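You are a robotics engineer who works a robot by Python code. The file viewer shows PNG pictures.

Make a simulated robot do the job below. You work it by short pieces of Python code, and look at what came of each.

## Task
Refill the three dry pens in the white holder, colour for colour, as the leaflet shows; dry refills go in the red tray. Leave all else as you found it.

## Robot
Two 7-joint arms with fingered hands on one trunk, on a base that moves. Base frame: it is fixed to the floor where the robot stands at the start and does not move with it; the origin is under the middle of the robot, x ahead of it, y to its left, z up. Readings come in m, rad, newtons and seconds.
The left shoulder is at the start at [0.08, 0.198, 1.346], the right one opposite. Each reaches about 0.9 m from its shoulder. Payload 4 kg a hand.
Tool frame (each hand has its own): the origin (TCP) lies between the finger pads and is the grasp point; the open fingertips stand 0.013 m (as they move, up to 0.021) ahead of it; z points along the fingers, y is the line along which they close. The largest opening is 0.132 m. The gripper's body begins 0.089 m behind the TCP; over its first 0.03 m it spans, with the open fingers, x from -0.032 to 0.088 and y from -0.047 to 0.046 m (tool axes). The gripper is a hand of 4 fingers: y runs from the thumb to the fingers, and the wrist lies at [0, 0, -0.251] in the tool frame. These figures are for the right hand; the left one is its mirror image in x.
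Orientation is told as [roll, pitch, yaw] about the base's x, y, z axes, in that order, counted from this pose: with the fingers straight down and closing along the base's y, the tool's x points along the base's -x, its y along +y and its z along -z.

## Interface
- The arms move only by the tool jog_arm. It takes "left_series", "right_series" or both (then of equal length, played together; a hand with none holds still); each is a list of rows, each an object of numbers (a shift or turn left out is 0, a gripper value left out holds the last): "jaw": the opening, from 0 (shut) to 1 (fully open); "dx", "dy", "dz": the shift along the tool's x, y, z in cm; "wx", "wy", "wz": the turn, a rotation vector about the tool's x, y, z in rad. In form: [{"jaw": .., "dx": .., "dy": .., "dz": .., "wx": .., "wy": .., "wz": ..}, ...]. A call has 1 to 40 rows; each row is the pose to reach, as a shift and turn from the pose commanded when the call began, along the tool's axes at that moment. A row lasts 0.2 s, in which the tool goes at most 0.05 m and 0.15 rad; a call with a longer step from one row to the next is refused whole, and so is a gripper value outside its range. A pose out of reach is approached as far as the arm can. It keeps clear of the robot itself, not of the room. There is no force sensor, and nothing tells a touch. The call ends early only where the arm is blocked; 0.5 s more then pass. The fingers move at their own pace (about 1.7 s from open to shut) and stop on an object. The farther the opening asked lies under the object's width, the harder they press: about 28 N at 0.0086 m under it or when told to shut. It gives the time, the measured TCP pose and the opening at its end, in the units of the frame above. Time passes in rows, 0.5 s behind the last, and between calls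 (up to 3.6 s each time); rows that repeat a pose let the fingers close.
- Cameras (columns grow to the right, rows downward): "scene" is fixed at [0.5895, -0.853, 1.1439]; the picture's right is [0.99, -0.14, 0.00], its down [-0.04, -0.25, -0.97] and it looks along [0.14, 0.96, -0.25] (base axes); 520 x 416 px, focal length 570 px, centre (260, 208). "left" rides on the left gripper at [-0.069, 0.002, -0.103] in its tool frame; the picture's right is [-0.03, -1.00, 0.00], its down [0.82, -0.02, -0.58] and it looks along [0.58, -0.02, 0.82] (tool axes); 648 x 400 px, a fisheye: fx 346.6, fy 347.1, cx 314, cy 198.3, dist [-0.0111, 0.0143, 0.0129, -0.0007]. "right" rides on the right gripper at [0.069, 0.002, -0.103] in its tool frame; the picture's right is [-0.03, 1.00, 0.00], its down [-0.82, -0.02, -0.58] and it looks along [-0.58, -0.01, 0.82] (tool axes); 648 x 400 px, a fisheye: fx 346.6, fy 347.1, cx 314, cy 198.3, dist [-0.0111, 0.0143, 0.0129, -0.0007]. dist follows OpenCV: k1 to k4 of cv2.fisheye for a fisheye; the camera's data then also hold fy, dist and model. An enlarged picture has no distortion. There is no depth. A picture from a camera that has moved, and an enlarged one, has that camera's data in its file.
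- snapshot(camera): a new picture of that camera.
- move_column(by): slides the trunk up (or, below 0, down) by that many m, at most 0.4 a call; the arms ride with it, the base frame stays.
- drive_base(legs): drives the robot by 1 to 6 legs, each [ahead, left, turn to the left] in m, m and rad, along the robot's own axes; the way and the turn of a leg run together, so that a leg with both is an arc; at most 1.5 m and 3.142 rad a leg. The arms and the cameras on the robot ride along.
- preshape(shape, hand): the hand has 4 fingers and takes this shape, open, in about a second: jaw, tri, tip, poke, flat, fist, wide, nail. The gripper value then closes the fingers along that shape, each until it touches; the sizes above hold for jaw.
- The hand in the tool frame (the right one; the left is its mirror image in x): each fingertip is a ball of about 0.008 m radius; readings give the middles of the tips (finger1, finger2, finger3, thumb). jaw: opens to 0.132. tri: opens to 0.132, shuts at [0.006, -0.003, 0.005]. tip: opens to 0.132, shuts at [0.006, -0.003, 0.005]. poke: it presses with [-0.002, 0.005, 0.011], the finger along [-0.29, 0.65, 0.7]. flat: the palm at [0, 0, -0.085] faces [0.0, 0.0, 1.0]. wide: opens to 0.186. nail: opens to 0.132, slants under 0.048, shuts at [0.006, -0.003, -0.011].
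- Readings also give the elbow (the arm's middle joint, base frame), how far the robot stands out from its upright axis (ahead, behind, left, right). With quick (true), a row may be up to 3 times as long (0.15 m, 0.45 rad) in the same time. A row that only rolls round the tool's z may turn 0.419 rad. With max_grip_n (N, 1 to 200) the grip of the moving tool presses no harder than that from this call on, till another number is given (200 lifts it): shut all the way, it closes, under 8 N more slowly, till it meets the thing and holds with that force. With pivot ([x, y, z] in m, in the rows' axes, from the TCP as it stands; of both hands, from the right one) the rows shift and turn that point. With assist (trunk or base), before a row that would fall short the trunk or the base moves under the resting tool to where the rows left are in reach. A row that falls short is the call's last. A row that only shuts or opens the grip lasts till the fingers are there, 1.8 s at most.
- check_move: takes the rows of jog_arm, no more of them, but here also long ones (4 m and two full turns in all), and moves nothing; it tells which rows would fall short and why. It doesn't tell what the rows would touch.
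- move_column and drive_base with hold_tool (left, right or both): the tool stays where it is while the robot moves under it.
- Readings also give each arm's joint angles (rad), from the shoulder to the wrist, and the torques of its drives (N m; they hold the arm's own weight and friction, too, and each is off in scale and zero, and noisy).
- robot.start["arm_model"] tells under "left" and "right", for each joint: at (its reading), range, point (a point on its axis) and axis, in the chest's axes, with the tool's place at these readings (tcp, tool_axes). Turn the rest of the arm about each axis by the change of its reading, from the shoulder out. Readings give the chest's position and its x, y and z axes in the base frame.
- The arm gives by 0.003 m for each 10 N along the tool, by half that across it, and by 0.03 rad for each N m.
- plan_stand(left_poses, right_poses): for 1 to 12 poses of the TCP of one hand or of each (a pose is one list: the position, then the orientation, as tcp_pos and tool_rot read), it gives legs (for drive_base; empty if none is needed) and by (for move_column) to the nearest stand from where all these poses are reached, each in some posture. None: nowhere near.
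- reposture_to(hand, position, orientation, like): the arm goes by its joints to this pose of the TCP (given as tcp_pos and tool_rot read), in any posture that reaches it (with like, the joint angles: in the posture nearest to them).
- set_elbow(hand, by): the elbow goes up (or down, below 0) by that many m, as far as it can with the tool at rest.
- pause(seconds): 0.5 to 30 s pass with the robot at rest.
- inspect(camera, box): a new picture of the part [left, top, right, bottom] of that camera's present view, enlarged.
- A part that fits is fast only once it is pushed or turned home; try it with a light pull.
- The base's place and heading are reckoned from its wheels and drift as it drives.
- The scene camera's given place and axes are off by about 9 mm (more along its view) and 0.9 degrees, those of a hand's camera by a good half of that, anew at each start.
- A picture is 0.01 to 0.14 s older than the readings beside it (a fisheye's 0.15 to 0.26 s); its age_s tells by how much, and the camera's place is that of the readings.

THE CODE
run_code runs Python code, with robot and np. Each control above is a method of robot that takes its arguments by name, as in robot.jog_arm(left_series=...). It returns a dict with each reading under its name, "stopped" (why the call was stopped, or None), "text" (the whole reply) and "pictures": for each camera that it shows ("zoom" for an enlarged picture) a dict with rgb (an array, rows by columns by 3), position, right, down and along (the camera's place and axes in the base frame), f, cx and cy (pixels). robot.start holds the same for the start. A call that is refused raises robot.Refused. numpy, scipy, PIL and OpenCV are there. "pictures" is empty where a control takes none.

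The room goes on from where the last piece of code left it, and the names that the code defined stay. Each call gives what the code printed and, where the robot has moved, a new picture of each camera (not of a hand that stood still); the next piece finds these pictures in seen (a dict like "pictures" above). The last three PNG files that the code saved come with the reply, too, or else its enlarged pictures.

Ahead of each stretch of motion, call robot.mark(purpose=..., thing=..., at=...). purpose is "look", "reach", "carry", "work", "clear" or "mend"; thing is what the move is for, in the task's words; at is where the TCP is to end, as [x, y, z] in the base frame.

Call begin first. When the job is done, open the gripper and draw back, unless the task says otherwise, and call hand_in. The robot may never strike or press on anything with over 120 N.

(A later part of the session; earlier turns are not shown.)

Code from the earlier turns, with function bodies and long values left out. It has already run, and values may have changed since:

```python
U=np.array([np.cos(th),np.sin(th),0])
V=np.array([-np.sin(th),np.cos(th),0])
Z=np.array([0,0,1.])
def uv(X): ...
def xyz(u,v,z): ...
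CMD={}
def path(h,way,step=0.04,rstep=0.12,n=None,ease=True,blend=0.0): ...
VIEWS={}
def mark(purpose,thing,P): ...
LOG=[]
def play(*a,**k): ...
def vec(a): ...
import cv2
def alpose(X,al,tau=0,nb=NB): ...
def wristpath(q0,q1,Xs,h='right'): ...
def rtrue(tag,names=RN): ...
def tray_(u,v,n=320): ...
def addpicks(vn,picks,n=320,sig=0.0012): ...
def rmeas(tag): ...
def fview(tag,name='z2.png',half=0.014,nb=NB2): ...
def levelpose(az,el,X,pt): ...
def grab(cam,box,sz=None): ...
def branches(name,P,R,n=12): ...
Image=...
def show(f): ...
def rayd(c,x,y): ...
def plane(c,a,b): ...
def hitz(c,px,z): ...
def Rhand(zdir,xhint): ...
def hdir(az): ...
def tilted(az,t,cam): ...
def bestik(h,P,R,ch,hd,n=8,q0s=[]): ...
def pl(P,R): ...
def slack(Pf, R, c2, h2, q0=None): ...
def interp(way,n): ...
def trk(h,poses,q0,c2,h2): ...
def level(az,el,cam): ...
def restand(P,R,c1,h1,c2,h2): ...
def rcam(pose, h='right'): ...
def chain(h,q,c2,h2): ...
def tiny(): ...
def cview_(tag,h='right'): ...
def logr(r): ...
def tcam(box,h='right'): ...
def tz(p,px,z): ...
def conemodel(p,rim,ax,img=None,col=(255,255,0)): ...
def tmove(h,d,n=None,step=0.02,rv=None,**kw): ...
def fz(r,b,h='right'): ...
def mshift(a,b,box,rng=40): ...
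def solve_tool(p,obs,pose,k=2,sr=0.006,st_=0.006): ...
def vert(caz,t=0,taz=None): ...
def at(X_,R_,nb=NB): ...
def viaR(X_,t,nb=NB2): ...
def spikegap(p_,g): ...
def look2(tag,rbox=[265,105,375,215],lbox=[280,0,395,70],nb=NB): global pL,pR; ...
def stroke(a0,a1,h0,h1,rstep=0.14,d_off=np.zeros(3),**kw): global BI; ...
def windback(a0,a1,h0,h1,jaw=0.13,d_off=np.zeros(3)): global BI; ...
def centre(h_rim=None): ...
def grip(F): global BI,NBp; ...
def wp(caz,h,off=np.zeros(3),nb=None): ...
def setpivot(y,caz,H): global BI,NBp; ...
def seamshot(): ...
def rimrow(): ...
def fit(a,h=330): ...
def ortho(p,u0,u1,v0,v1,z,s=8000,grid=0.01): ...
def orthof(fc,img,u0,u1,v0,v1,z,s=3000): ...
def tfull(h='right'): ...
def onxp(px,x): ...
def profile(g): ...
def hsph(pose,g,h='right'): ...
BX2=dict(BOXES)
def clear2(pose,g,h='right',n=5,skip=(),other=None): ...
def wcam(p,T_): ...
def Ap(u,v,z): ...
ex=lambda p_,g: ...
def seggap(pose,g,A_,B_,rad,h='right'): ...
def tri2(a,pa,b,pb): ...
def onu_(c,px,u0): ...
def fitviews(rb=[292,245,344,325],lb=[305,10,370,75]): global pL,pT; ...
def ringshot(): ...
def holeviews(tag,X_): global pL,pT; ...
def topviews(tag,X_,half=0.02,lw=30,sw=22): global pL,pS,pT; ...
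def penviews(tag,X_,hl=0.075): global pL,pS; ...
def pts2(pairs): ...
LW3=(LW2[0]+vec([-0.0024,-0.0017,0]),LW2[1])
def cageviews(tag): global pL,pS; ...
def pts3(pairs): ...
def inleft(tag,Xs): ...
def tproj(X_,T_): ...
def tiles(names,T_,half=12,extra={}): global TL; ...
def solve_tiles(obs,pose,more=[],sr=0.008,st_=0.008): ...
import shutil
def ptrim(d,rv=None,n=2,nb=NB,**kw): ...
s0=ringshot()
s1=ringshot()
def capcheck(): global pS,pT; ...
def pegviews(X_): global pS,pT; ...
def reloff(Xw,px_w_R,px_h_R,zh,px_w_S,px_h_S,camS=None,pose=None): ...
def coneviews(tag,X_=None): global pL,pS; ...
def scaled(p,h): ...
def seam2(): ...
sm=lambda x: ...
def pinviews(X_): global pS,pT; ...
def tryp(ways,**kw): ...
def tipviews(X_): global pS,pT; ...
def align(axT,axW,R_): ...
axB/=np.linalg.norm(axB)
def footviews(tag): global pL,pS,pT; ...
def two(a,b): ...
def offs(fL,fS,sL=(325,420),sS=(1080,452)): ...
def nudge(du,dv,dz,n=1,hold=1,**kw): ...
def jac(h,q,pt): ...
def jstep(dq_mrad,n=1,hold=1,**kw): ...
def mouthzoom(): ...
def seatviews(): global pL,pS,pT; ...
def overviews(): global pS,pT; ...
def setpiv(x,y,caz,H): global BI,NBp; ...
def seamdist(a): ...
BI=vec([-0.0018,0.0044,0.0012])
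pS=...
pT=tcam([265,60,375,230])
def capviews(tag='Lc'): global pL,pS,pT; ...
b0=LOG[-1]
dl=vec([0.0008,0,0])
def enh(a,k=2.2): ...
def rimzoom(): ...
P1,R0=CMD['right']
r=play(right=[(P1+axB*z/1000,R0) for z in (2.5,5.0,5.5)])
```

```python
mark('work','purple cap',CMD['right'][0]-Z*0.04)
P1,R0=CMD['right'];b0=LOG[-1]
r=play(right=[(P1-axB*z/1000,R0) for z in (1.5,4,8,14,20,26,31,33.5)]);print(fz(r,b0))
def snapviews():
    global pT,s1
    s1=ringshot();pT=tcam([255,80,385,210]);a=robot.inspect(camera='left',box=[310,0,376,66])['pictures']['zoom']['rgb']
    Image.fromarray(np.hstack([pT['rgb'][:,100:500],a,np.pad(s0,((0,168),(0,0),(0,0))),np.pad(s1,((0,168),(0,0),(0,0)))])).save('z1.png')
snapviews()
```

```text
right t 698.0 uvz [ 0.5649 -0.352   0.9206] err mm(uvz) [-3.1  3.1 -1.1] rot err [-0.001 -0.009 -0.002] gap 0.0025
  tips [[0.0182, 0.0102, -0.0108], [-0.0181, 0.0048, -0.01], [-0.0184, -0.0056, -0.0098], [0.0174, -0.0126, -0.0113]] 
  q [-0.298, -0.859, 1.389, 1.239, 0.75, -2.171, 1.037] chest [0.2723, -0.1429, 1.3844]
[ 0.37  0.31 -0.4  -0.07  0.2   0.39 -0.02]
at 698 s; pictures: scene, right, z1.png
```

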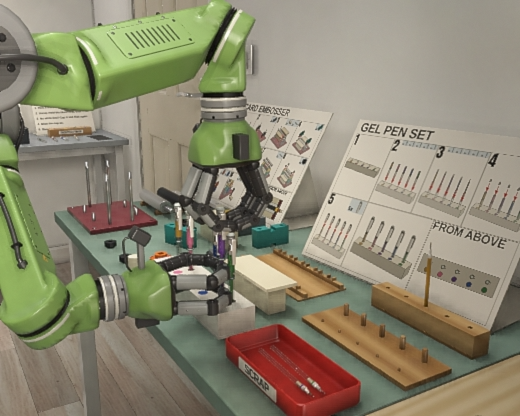

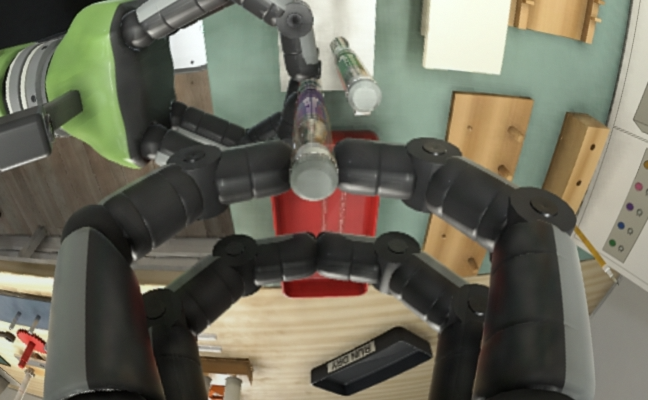

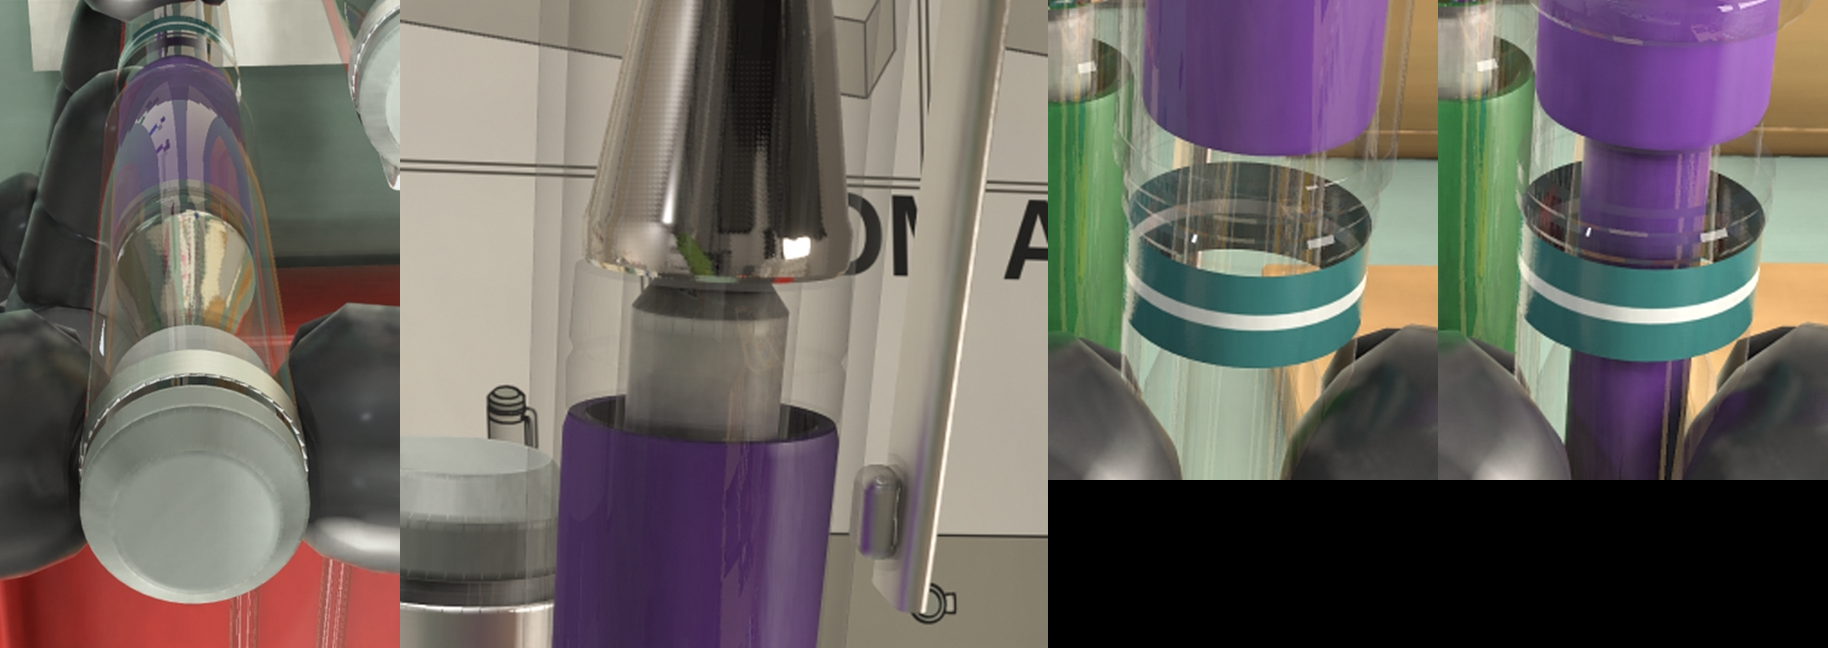

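```python
t=grip(30);P1,R0=CMD['right'];b0=LOG[-1]
print(clear2((P1+BI-Z*0.014,R0),3,other=(VIEWS['Lp5']['fit'],6,'left')))
r=play(right=[(P1-axB*z/1000,R0) for z in (2.5,5.5,8.5,11,13)]);print(fz(r,b0),fz(r,b0,'left'))
snapviews()
```

```text
tips [[17.3, 10.9, -10.7], [-17.6, 5.2, -10.9], [-18.1, -5.0, -11.0], [19.2, -11.8, -10.7]]
{'green': 10.6, 'other': 37.5, 'blue': 44.2, 'pens': 92.2, 'holder': 112.1}
right t 700.3 uvz [ 0.5656 -0.351   0.9135] err mm(uvz) [-2.5  4.   4.8] rot err [ 0.004 -0.011 -0.   ] gap 0.0012
  tips [[0.0182, 0.0119, -0.0119], [-0.0176, 0.0052, -0.0109], [-0.0181, -0.005, -0.011], [0.0172, -0.0119, -0.0109]] 
  q [-0.297, -0.845, 1.365, 1.234, 0.737, -2.14, 1.016] chest [0.2702, -0.1443, 1.3846]
[ 0.41 -1.76 -3.55 -2.18 -0.24  0.17 -0.03] [-0.32  0.21  0.49  0.15 -0.2  -0.08 -0.07]
at 700 s; pictures: scene, right, left, z1.png
```

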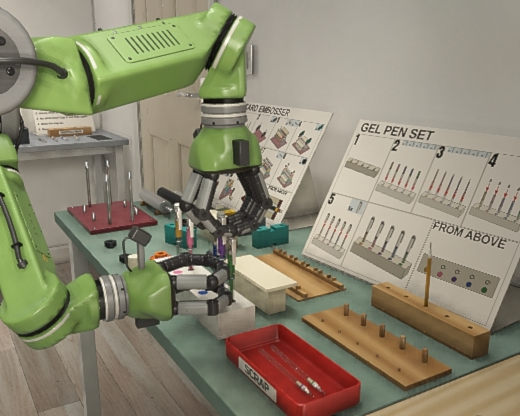

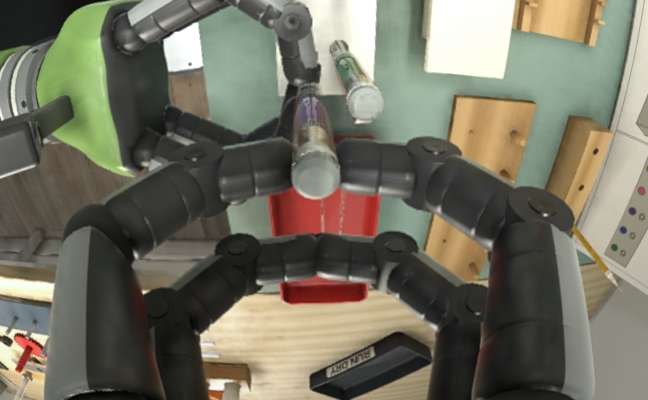

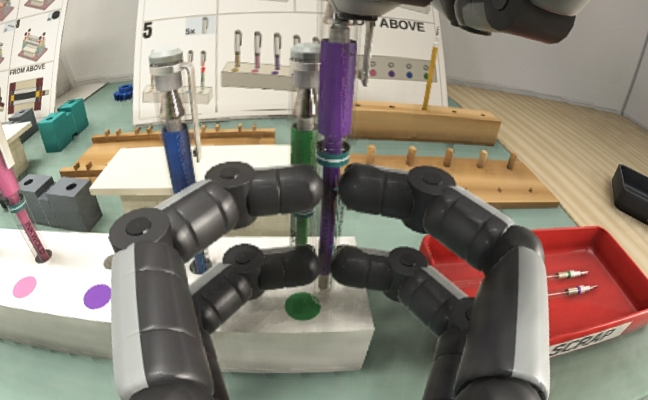

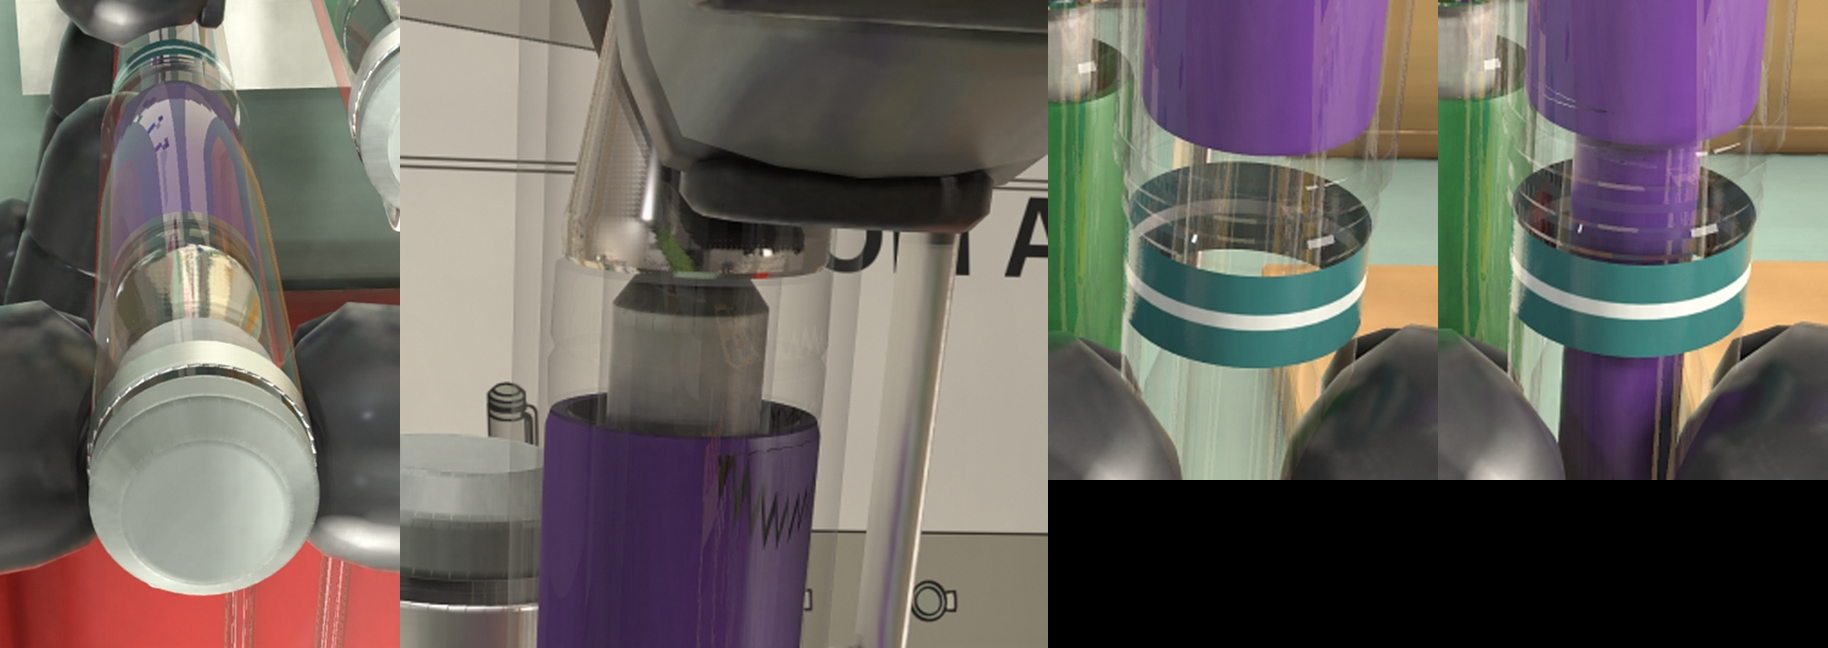

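```python
P1,R0=CMD['right']
r=play(right=[(P1-axB*z/1000,R0) for z in (1.5,2.8)]);print(fz(r,b0),fz(r,b0,'left'))
snapviews()
Image.fromarray(np.hstack([cv2.resize(enh(s0[60:320]),None,fx=2.4,fy=2.4,interpolation=cv2.INTER_CUBIC),cv2.resize(enh(s1[50:310]),None,fx=2.4,fy=2.4,interpolation=cv2.INTER_CUBIC)])).save('z2.png')
```

```text
right t 700.9 uvz [ 0.5675 -0.35    0.9129] err mm(uvz) [-0.6  5.   7. ] rot err [ 0.007 -0.011 -0.002] gap 0.0012
  tips [[0.0182, 0.0119, -0.0119], [-0.0176, 0.0052, -0.0109], [-0.0181, -0.005, -0.011], [0.0172, -0.0119, -0.0109]] 
  q [-0.295, -0.843, 1.361, 1.234, 0.735, -2.133, 1.012] chest [0.2701, -0.1444, 1.3845]
[-0.34 -2.27 -4.56 -3.19 -0.16  0.32 -0.02] [-0.38 -0.26  0.52  0.42 -0.13 -0.16 -0.12]
at 701 s; pictures: scene, z1.png, z2.png
```

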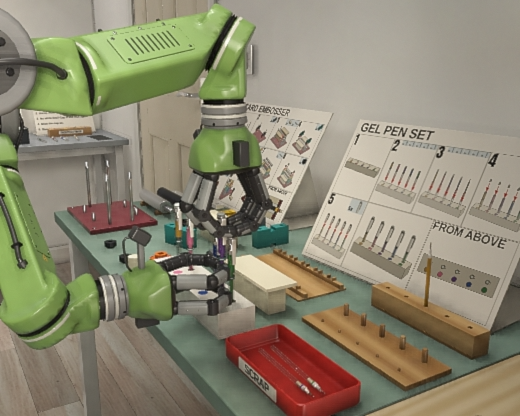

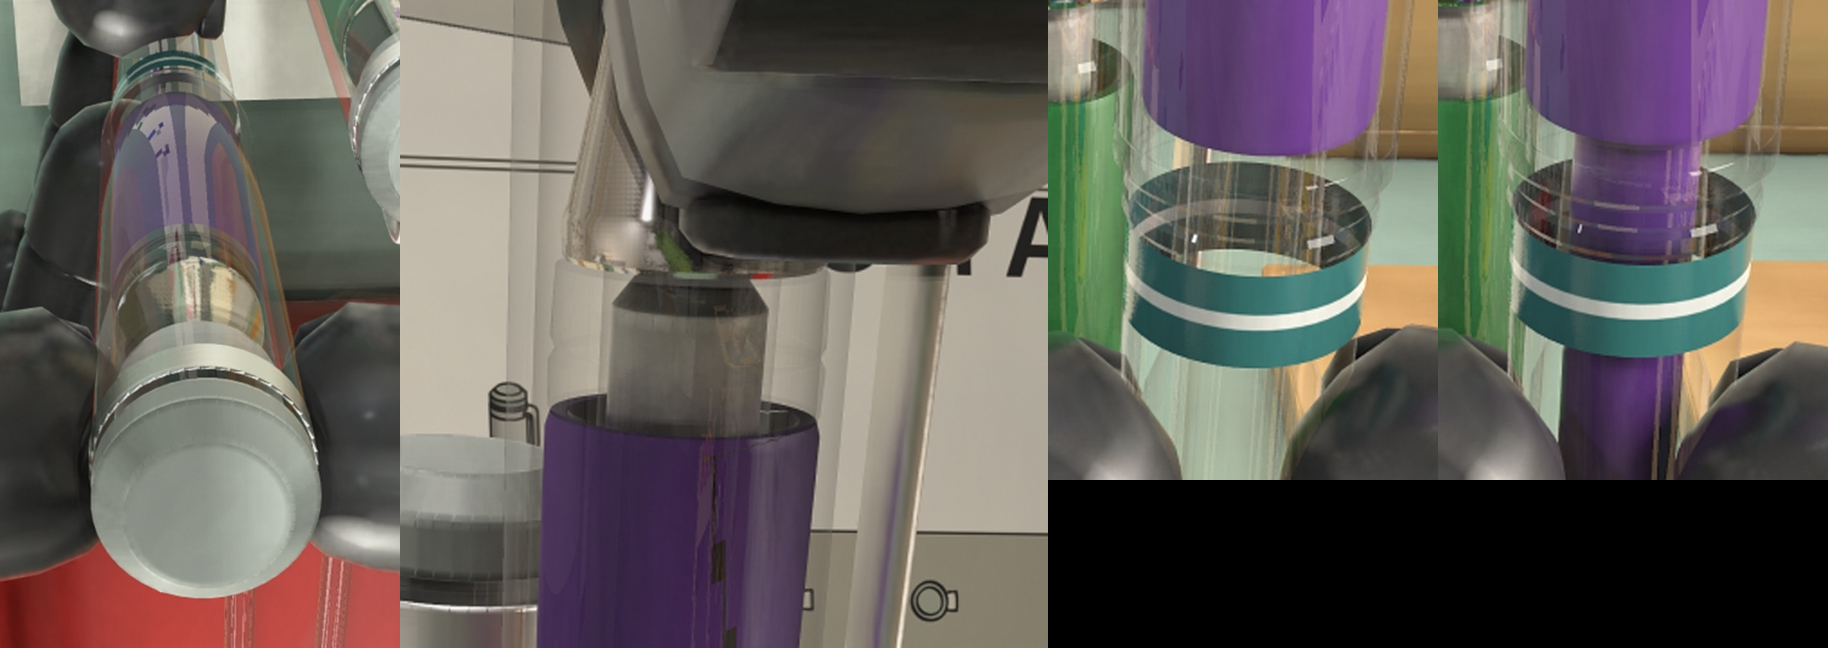

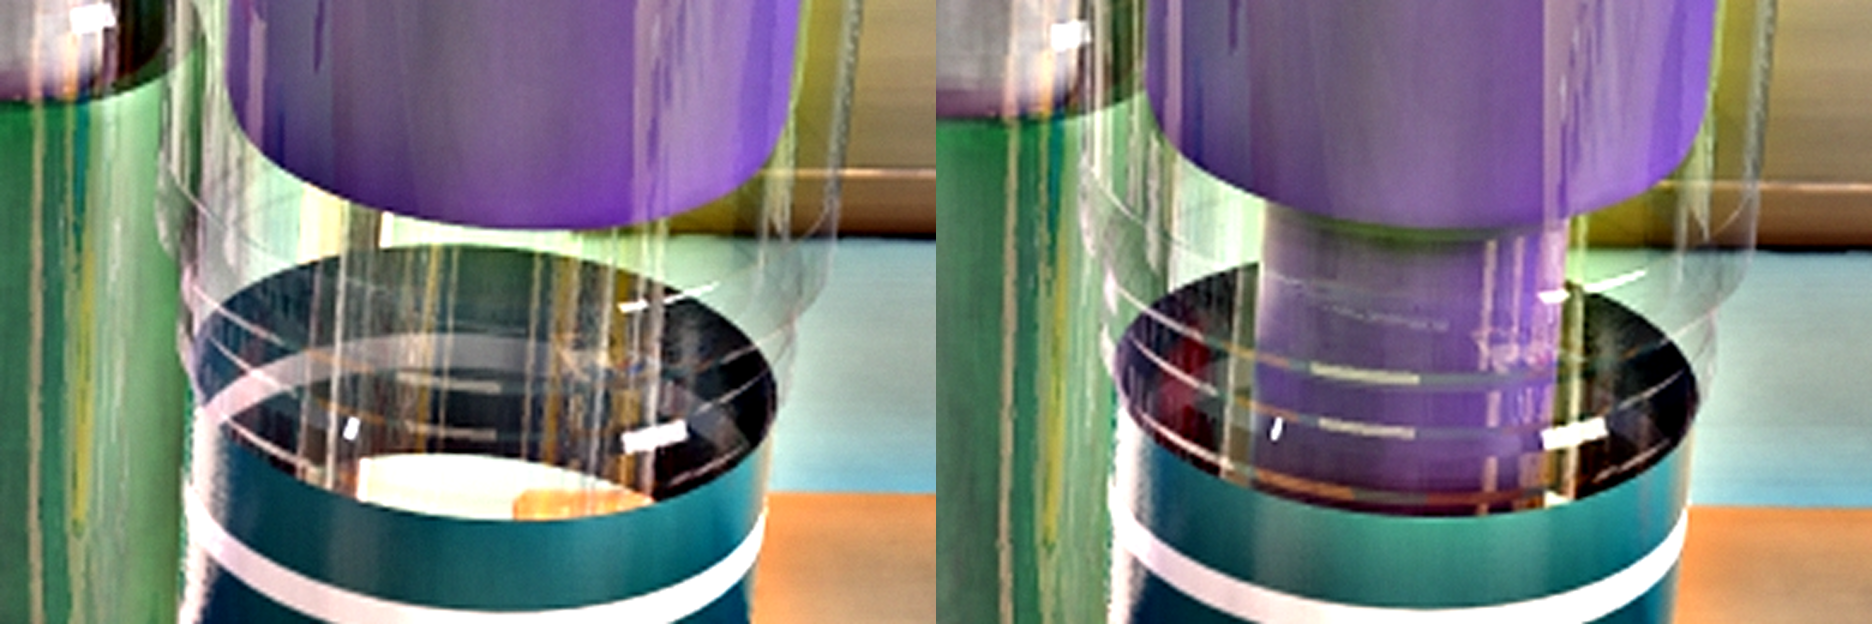

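```python
P1,R0=CMD['right']
r=play(right=[(P1-axB*1.8/1000+vec([-0.0004,-0.0004,0]),R0)]);print(fz(r,b0),fz(r,b0,'left'))
s2=ringshot()
Image.fromarray(np.hstack([cv2.resize(enh(s0[60:320]),None,fx=2.4,fy=2.4,interpolation=cv2.INTER_CUBIC),cv2.resize(enh(s2[50:310]),None,fx=2.4,fy=2.4,interpolation=cv2.INTER_CUBIC)])).save('z2.png')
```

```text
right t 701.6 uvz [ 0.5669 -0.3495  0.9119] err mm(uvz) [-0.8  5.8  7.8] rot err [ 0.011 -0.012 -0.002] gap 0.0017
  tips [[0.0182, 0.0119, -0.0119], [-0.0176, 0.0052, -0.0109], [-0.0181, -0.005, -0.011], [0.0172, -0.0119, -0.0109]] 
  q [-0.295, -0.845, 1.358, 1.237, 0.735, -2.126, 1.007] chest [0.2705, -0.1438, 1.3847]
[ 0.26 -3.63 -6.03 -4.17 -0.04  0.21  0.  ] [-0.89  0.45  0.77  0.23 -0.24 -0.15 -0.26]
at 702 s; pictures: scene, z2.png
```

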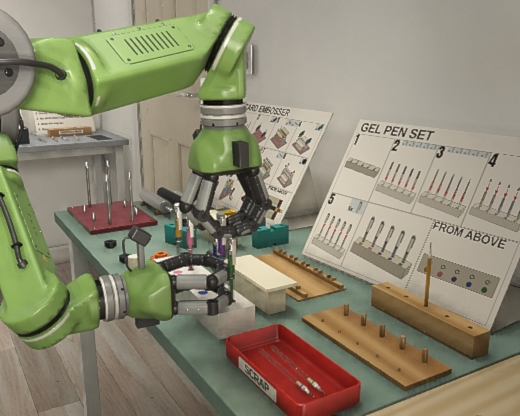

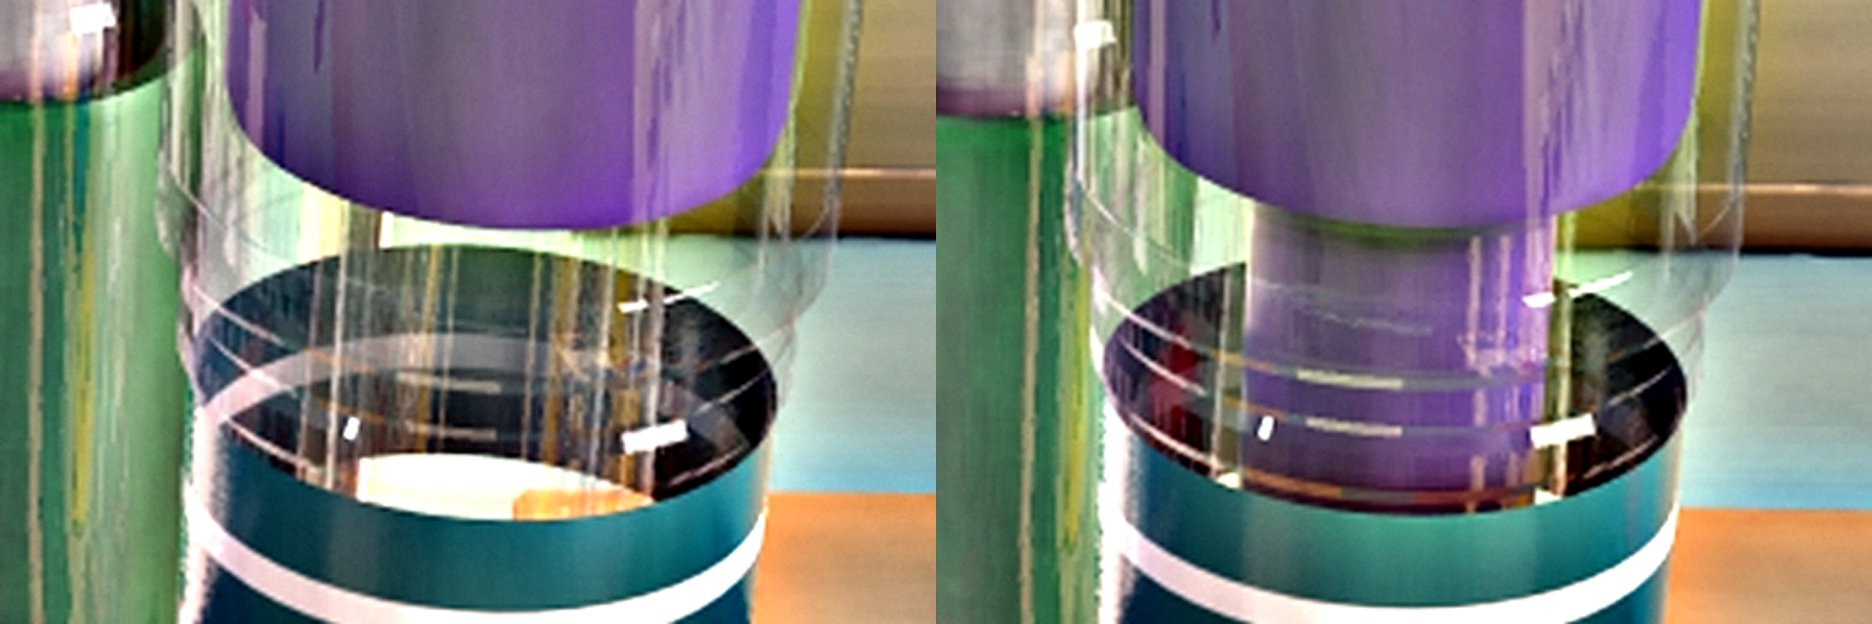

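```python
P1,R0=CMD['right']
r=play(right=[(P1+axB*z/1000+vec([0.0004,0.0004,0]),R0) for z in (4,8,10.5,11.5)]);print(fz(r,b0),fz(r,b0,'left'))
s2=ringshot();pT=tcam([255,80,385,210])
Image.fromarray(np.hstack([pT['rgb'][:624],cv2.resize(enh(s2[50:310]),None,fx=2.4,fy=2.4,interpolation=cv2.INTER_CUBIC)])).save('z2.png')
```

```text
right t 702.6 uvz [ 0.5651 -0.3511  0.9157] err mm(uvz) [-2.9  3.9  0.1] rot err [-0.005 -0.011 -0.003] gap 0.0
  tips [[0.0177, 0.0106, -0.011], [-0.0176, 0.0052, -0.0109], [-0.0181, -0.005, -0.011], [0.0174, -0.0112, -0.01]] 
  q [-0.302, -0.852, 1.377, 1.23, 0.737, -2.15, 1.03] chest [0.272, -0.1448, 1.3845]
[-0.93  1.6   1.88  1.22  0.29  0.12  0.  ] [-0.06 -1.41 -0.48 -0.8   0.61 -0.42 -0.08]
at 703 s; pictures: scene, right, left, z2.png
```

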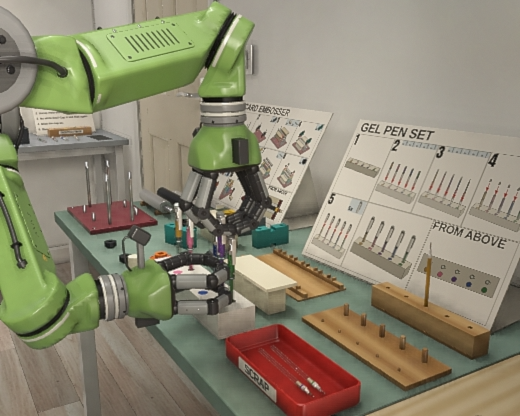

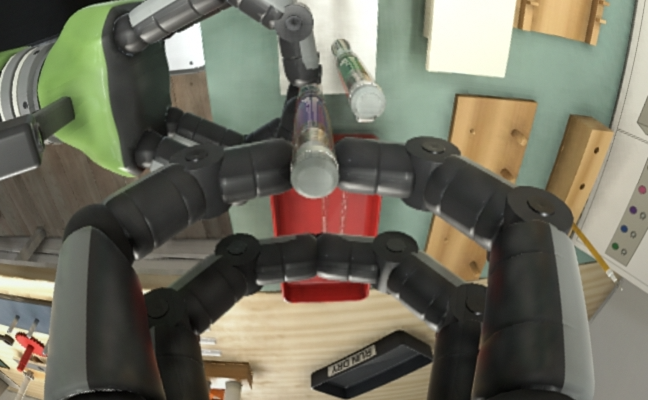

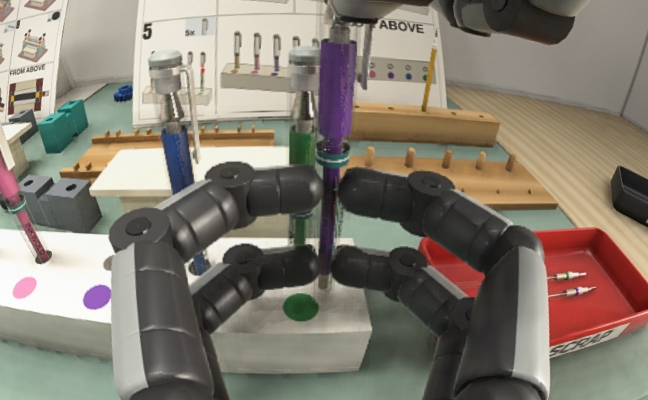

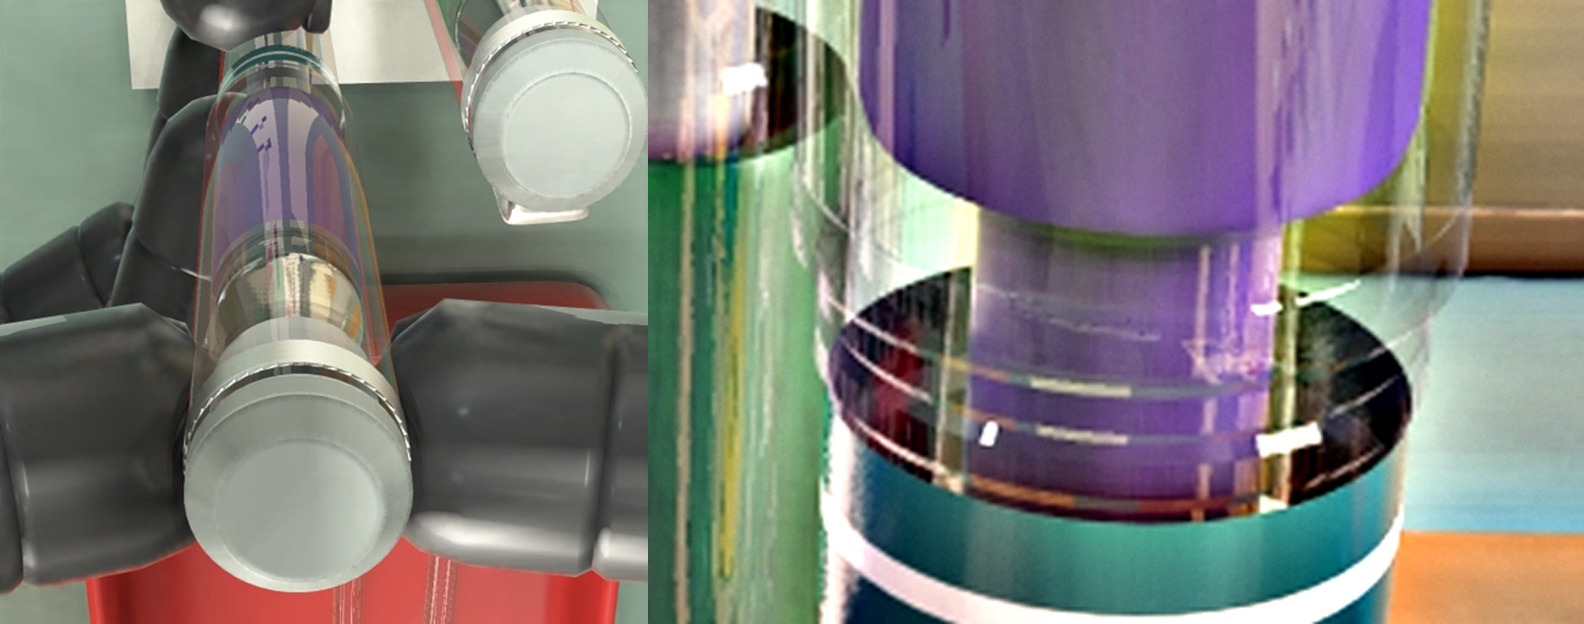

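```python
CT=xyz(0.5652,-0.3331,0.9378);BI=vec([-0.0022,0.0039,0.0008]);Rc=vert(90,6,270);nbC=np.array([0.0171,-0.0008,-0.0112])
tg=at(CT+Z*0.0005-BI,Rc,nbC);mark('reach','purple pen',tg[0])
po=[CMD['right']]+path('right',[tg],n=3)
r=play(right=po+[po[-1]],rjaw=0.15)
tiles(['topg','pin1','peg1','peg2','cBR','cFR','ty','pin5','bc1','pin2'],(CMD['right'][0]+BI,CMD['right'][1]));shutil.copy('z1.png','z2.png')
topviews('Lp13',xyz(0.5652,-0.3331,0.934))
```

```text
right t 704.9 uvz [ 0.565  -0.3519  0.9293] err mm(uvz) [-3.2  3.3  1.2] rot err [-0.004 -0.012 -0.001] gap 0.0199
  tips [[0.0176, 0.0181, -0.0107], [-0.0185, 0.018, -0.0099], [-0.0183, -0.0176, -0.0106], [0.0172, -0.0177, -0.0111]] 
  q [-0.384, -0.838, 1.443, 1.164, 0.702, -2.26, 1.154] chest [0.2722, -0.1447, 1.3845]
at 705 s; pictures: scene, right, left, z2.png, z1.png
```

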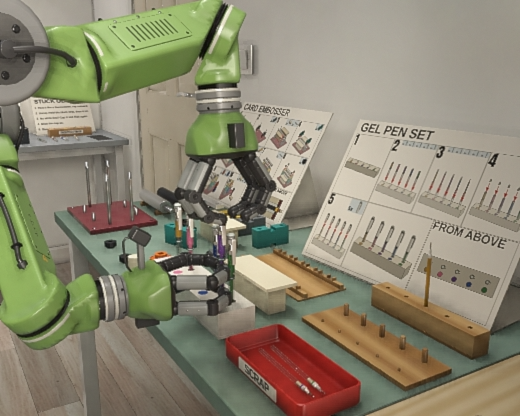

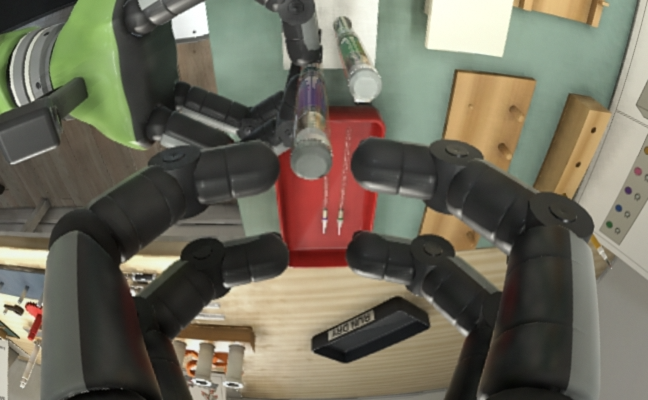

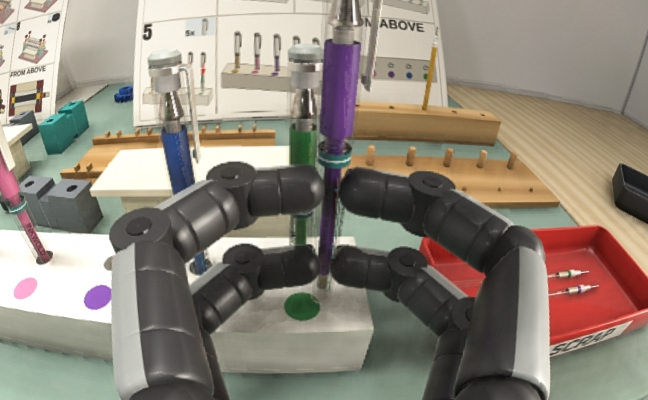

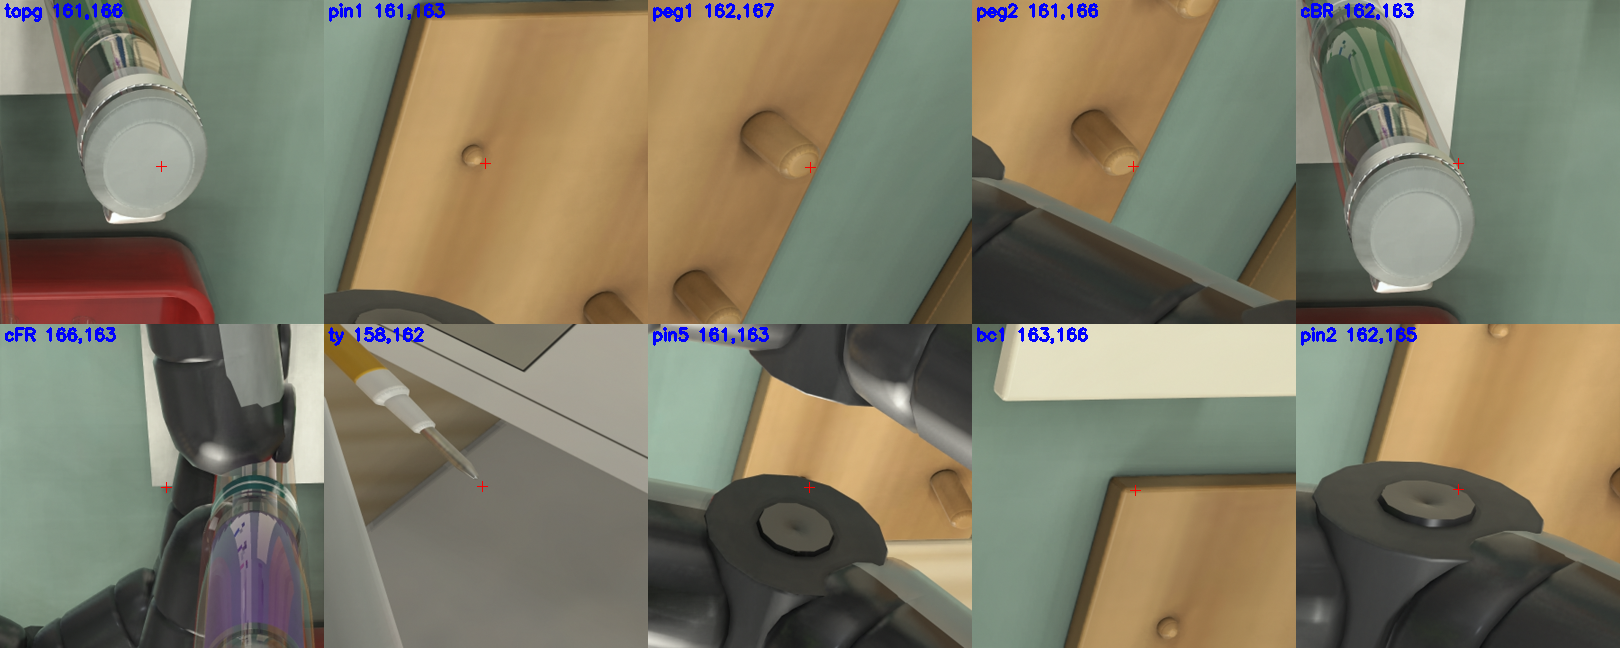

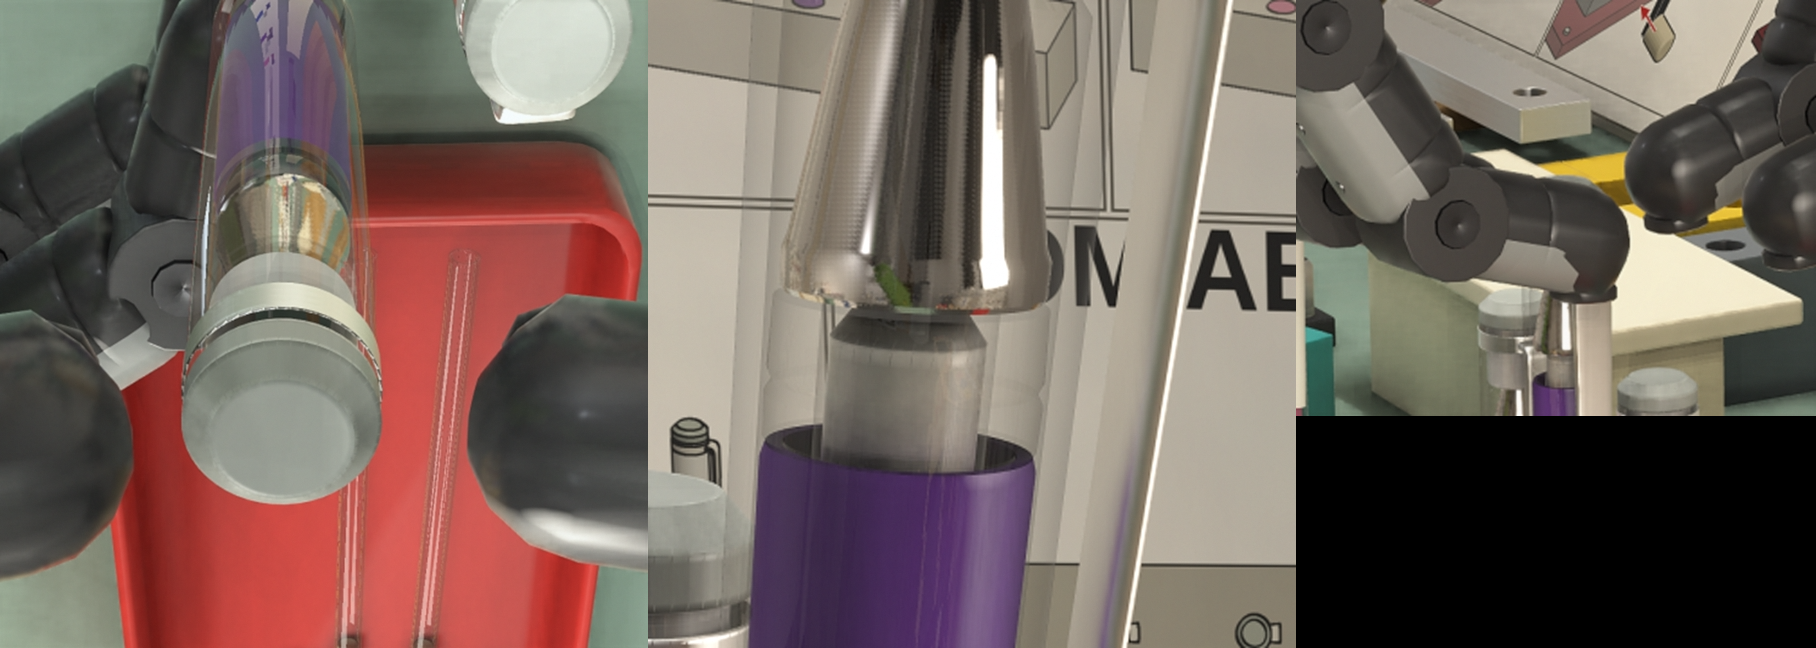

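```python
Tr=solve_tiles(dict(topg=(148,167),pin1=(151,157),peg1=(150,163),peg2=(149,162),cFR=(152,163),ty=(151,154)),CMD['right'])
Xc=hitz(wcam(pT,Tr),(282,434),0.9378);print('top',uv(Xc),'tool',(Tr[1].T@(Xc-Tr[0])*1000).round(1),'at nails',(Tr[1].T@(Xc-Z*0.0075-Tr[0])*1000).round(1))
print({k:np.round(v,3).tolist() for k,v in BX2.items() if k in('pens','blue','green','holder')})
print(uv(CMD['left'][0]),uv(LW3[0]),(CMD['left'][1].T@np.c_[U,V,Z]).round(2))
tiny()
```

```text
pinch true [ 0.5673 -0.3327  0.9371] minus cmd [-0.9  3.4 -0.3] rot [-0.0084 -0.001   0.0028] res [0.27 0.49 0.27 0.5  0.08 0.37]
top [ 0.566  -0.3318  0.9378] tool [ 18.8  -1.3 -12. ] at nails [19.6 -1.4 -4.5]
{'holder': [[0.548, -0.354, 0.76], [0.608, -0.095, 0.801]], 'blue': [[0.579, -0.284, 0.8], [0.593, -0.266, 0.903]], 'pens': [[0.579, -0.234, 0.8], [0.593, -0.116, 0.903]], 'green': [[0.579, -0.335, 0.8], [0.593, -0.317, 0.903]]}
[ 0.5716 -0.3385  0.8448] [ 0.5715 -0.3368  0.8448] [[-0.01 -0.02 -1.  ]
 [ 0.07  1.   -0.02]
 [ 1.   -0.07 -0.01]]
at 705 s; pictures: z0.png
```

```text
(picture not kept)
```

```python
r=ptrim([1.3,-0.4,-0.4],n=1,quiet=True)
t=grip(7);pa=tcam([255,80,385,210])['rgb']
LCAGE=CMD['left']
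tgL=(LCAGE[0]-U*0.068+vec([0,0.003,-0.001]),LCAGE[1]);mark('clear','purple pen',tgL[0])
r=play(left=[CMD['left']],ljaw=0.2,quiet=True)
po=path('left',[tgL],step=0.025);r=play(left=po)
pT=tcam([255,80,385,210]);Image.fromarray(np.hstack([pa,pT['rgb']])).save('z2.png')
penviews('Lp14',xyz(0.5655,-0.333,0.801))
```

```text
tips [[18.5, 11.0, -11.7], [-18.7, 6.0, -12.0], [-17.9, -6.4, -12.3], [17.4, -12.1, -10.6]]
left t 710.0 uvz [ 0.5043 -0.3295  0.8421] err mm(uvz) [ 0.7  6.  -1.7] rot err [ 0.004 -0.002  0.004] gap 0.0269
  tips [[-0.0176, 0.0214, -0.0112], [0.0178, 0.0208, -0.0111], [0.0174, -0.0202, -0.0105], [-0.018, -0.0213, -0.0106]] 
  q [-1.658, -0.119, 0.483, 0.473, 0.963, 1.953, 0.112] chest [0.2719, -0.1449, 1.3845]
at 710 s; pictures: scene, right, left, z2.png, z1.png
```

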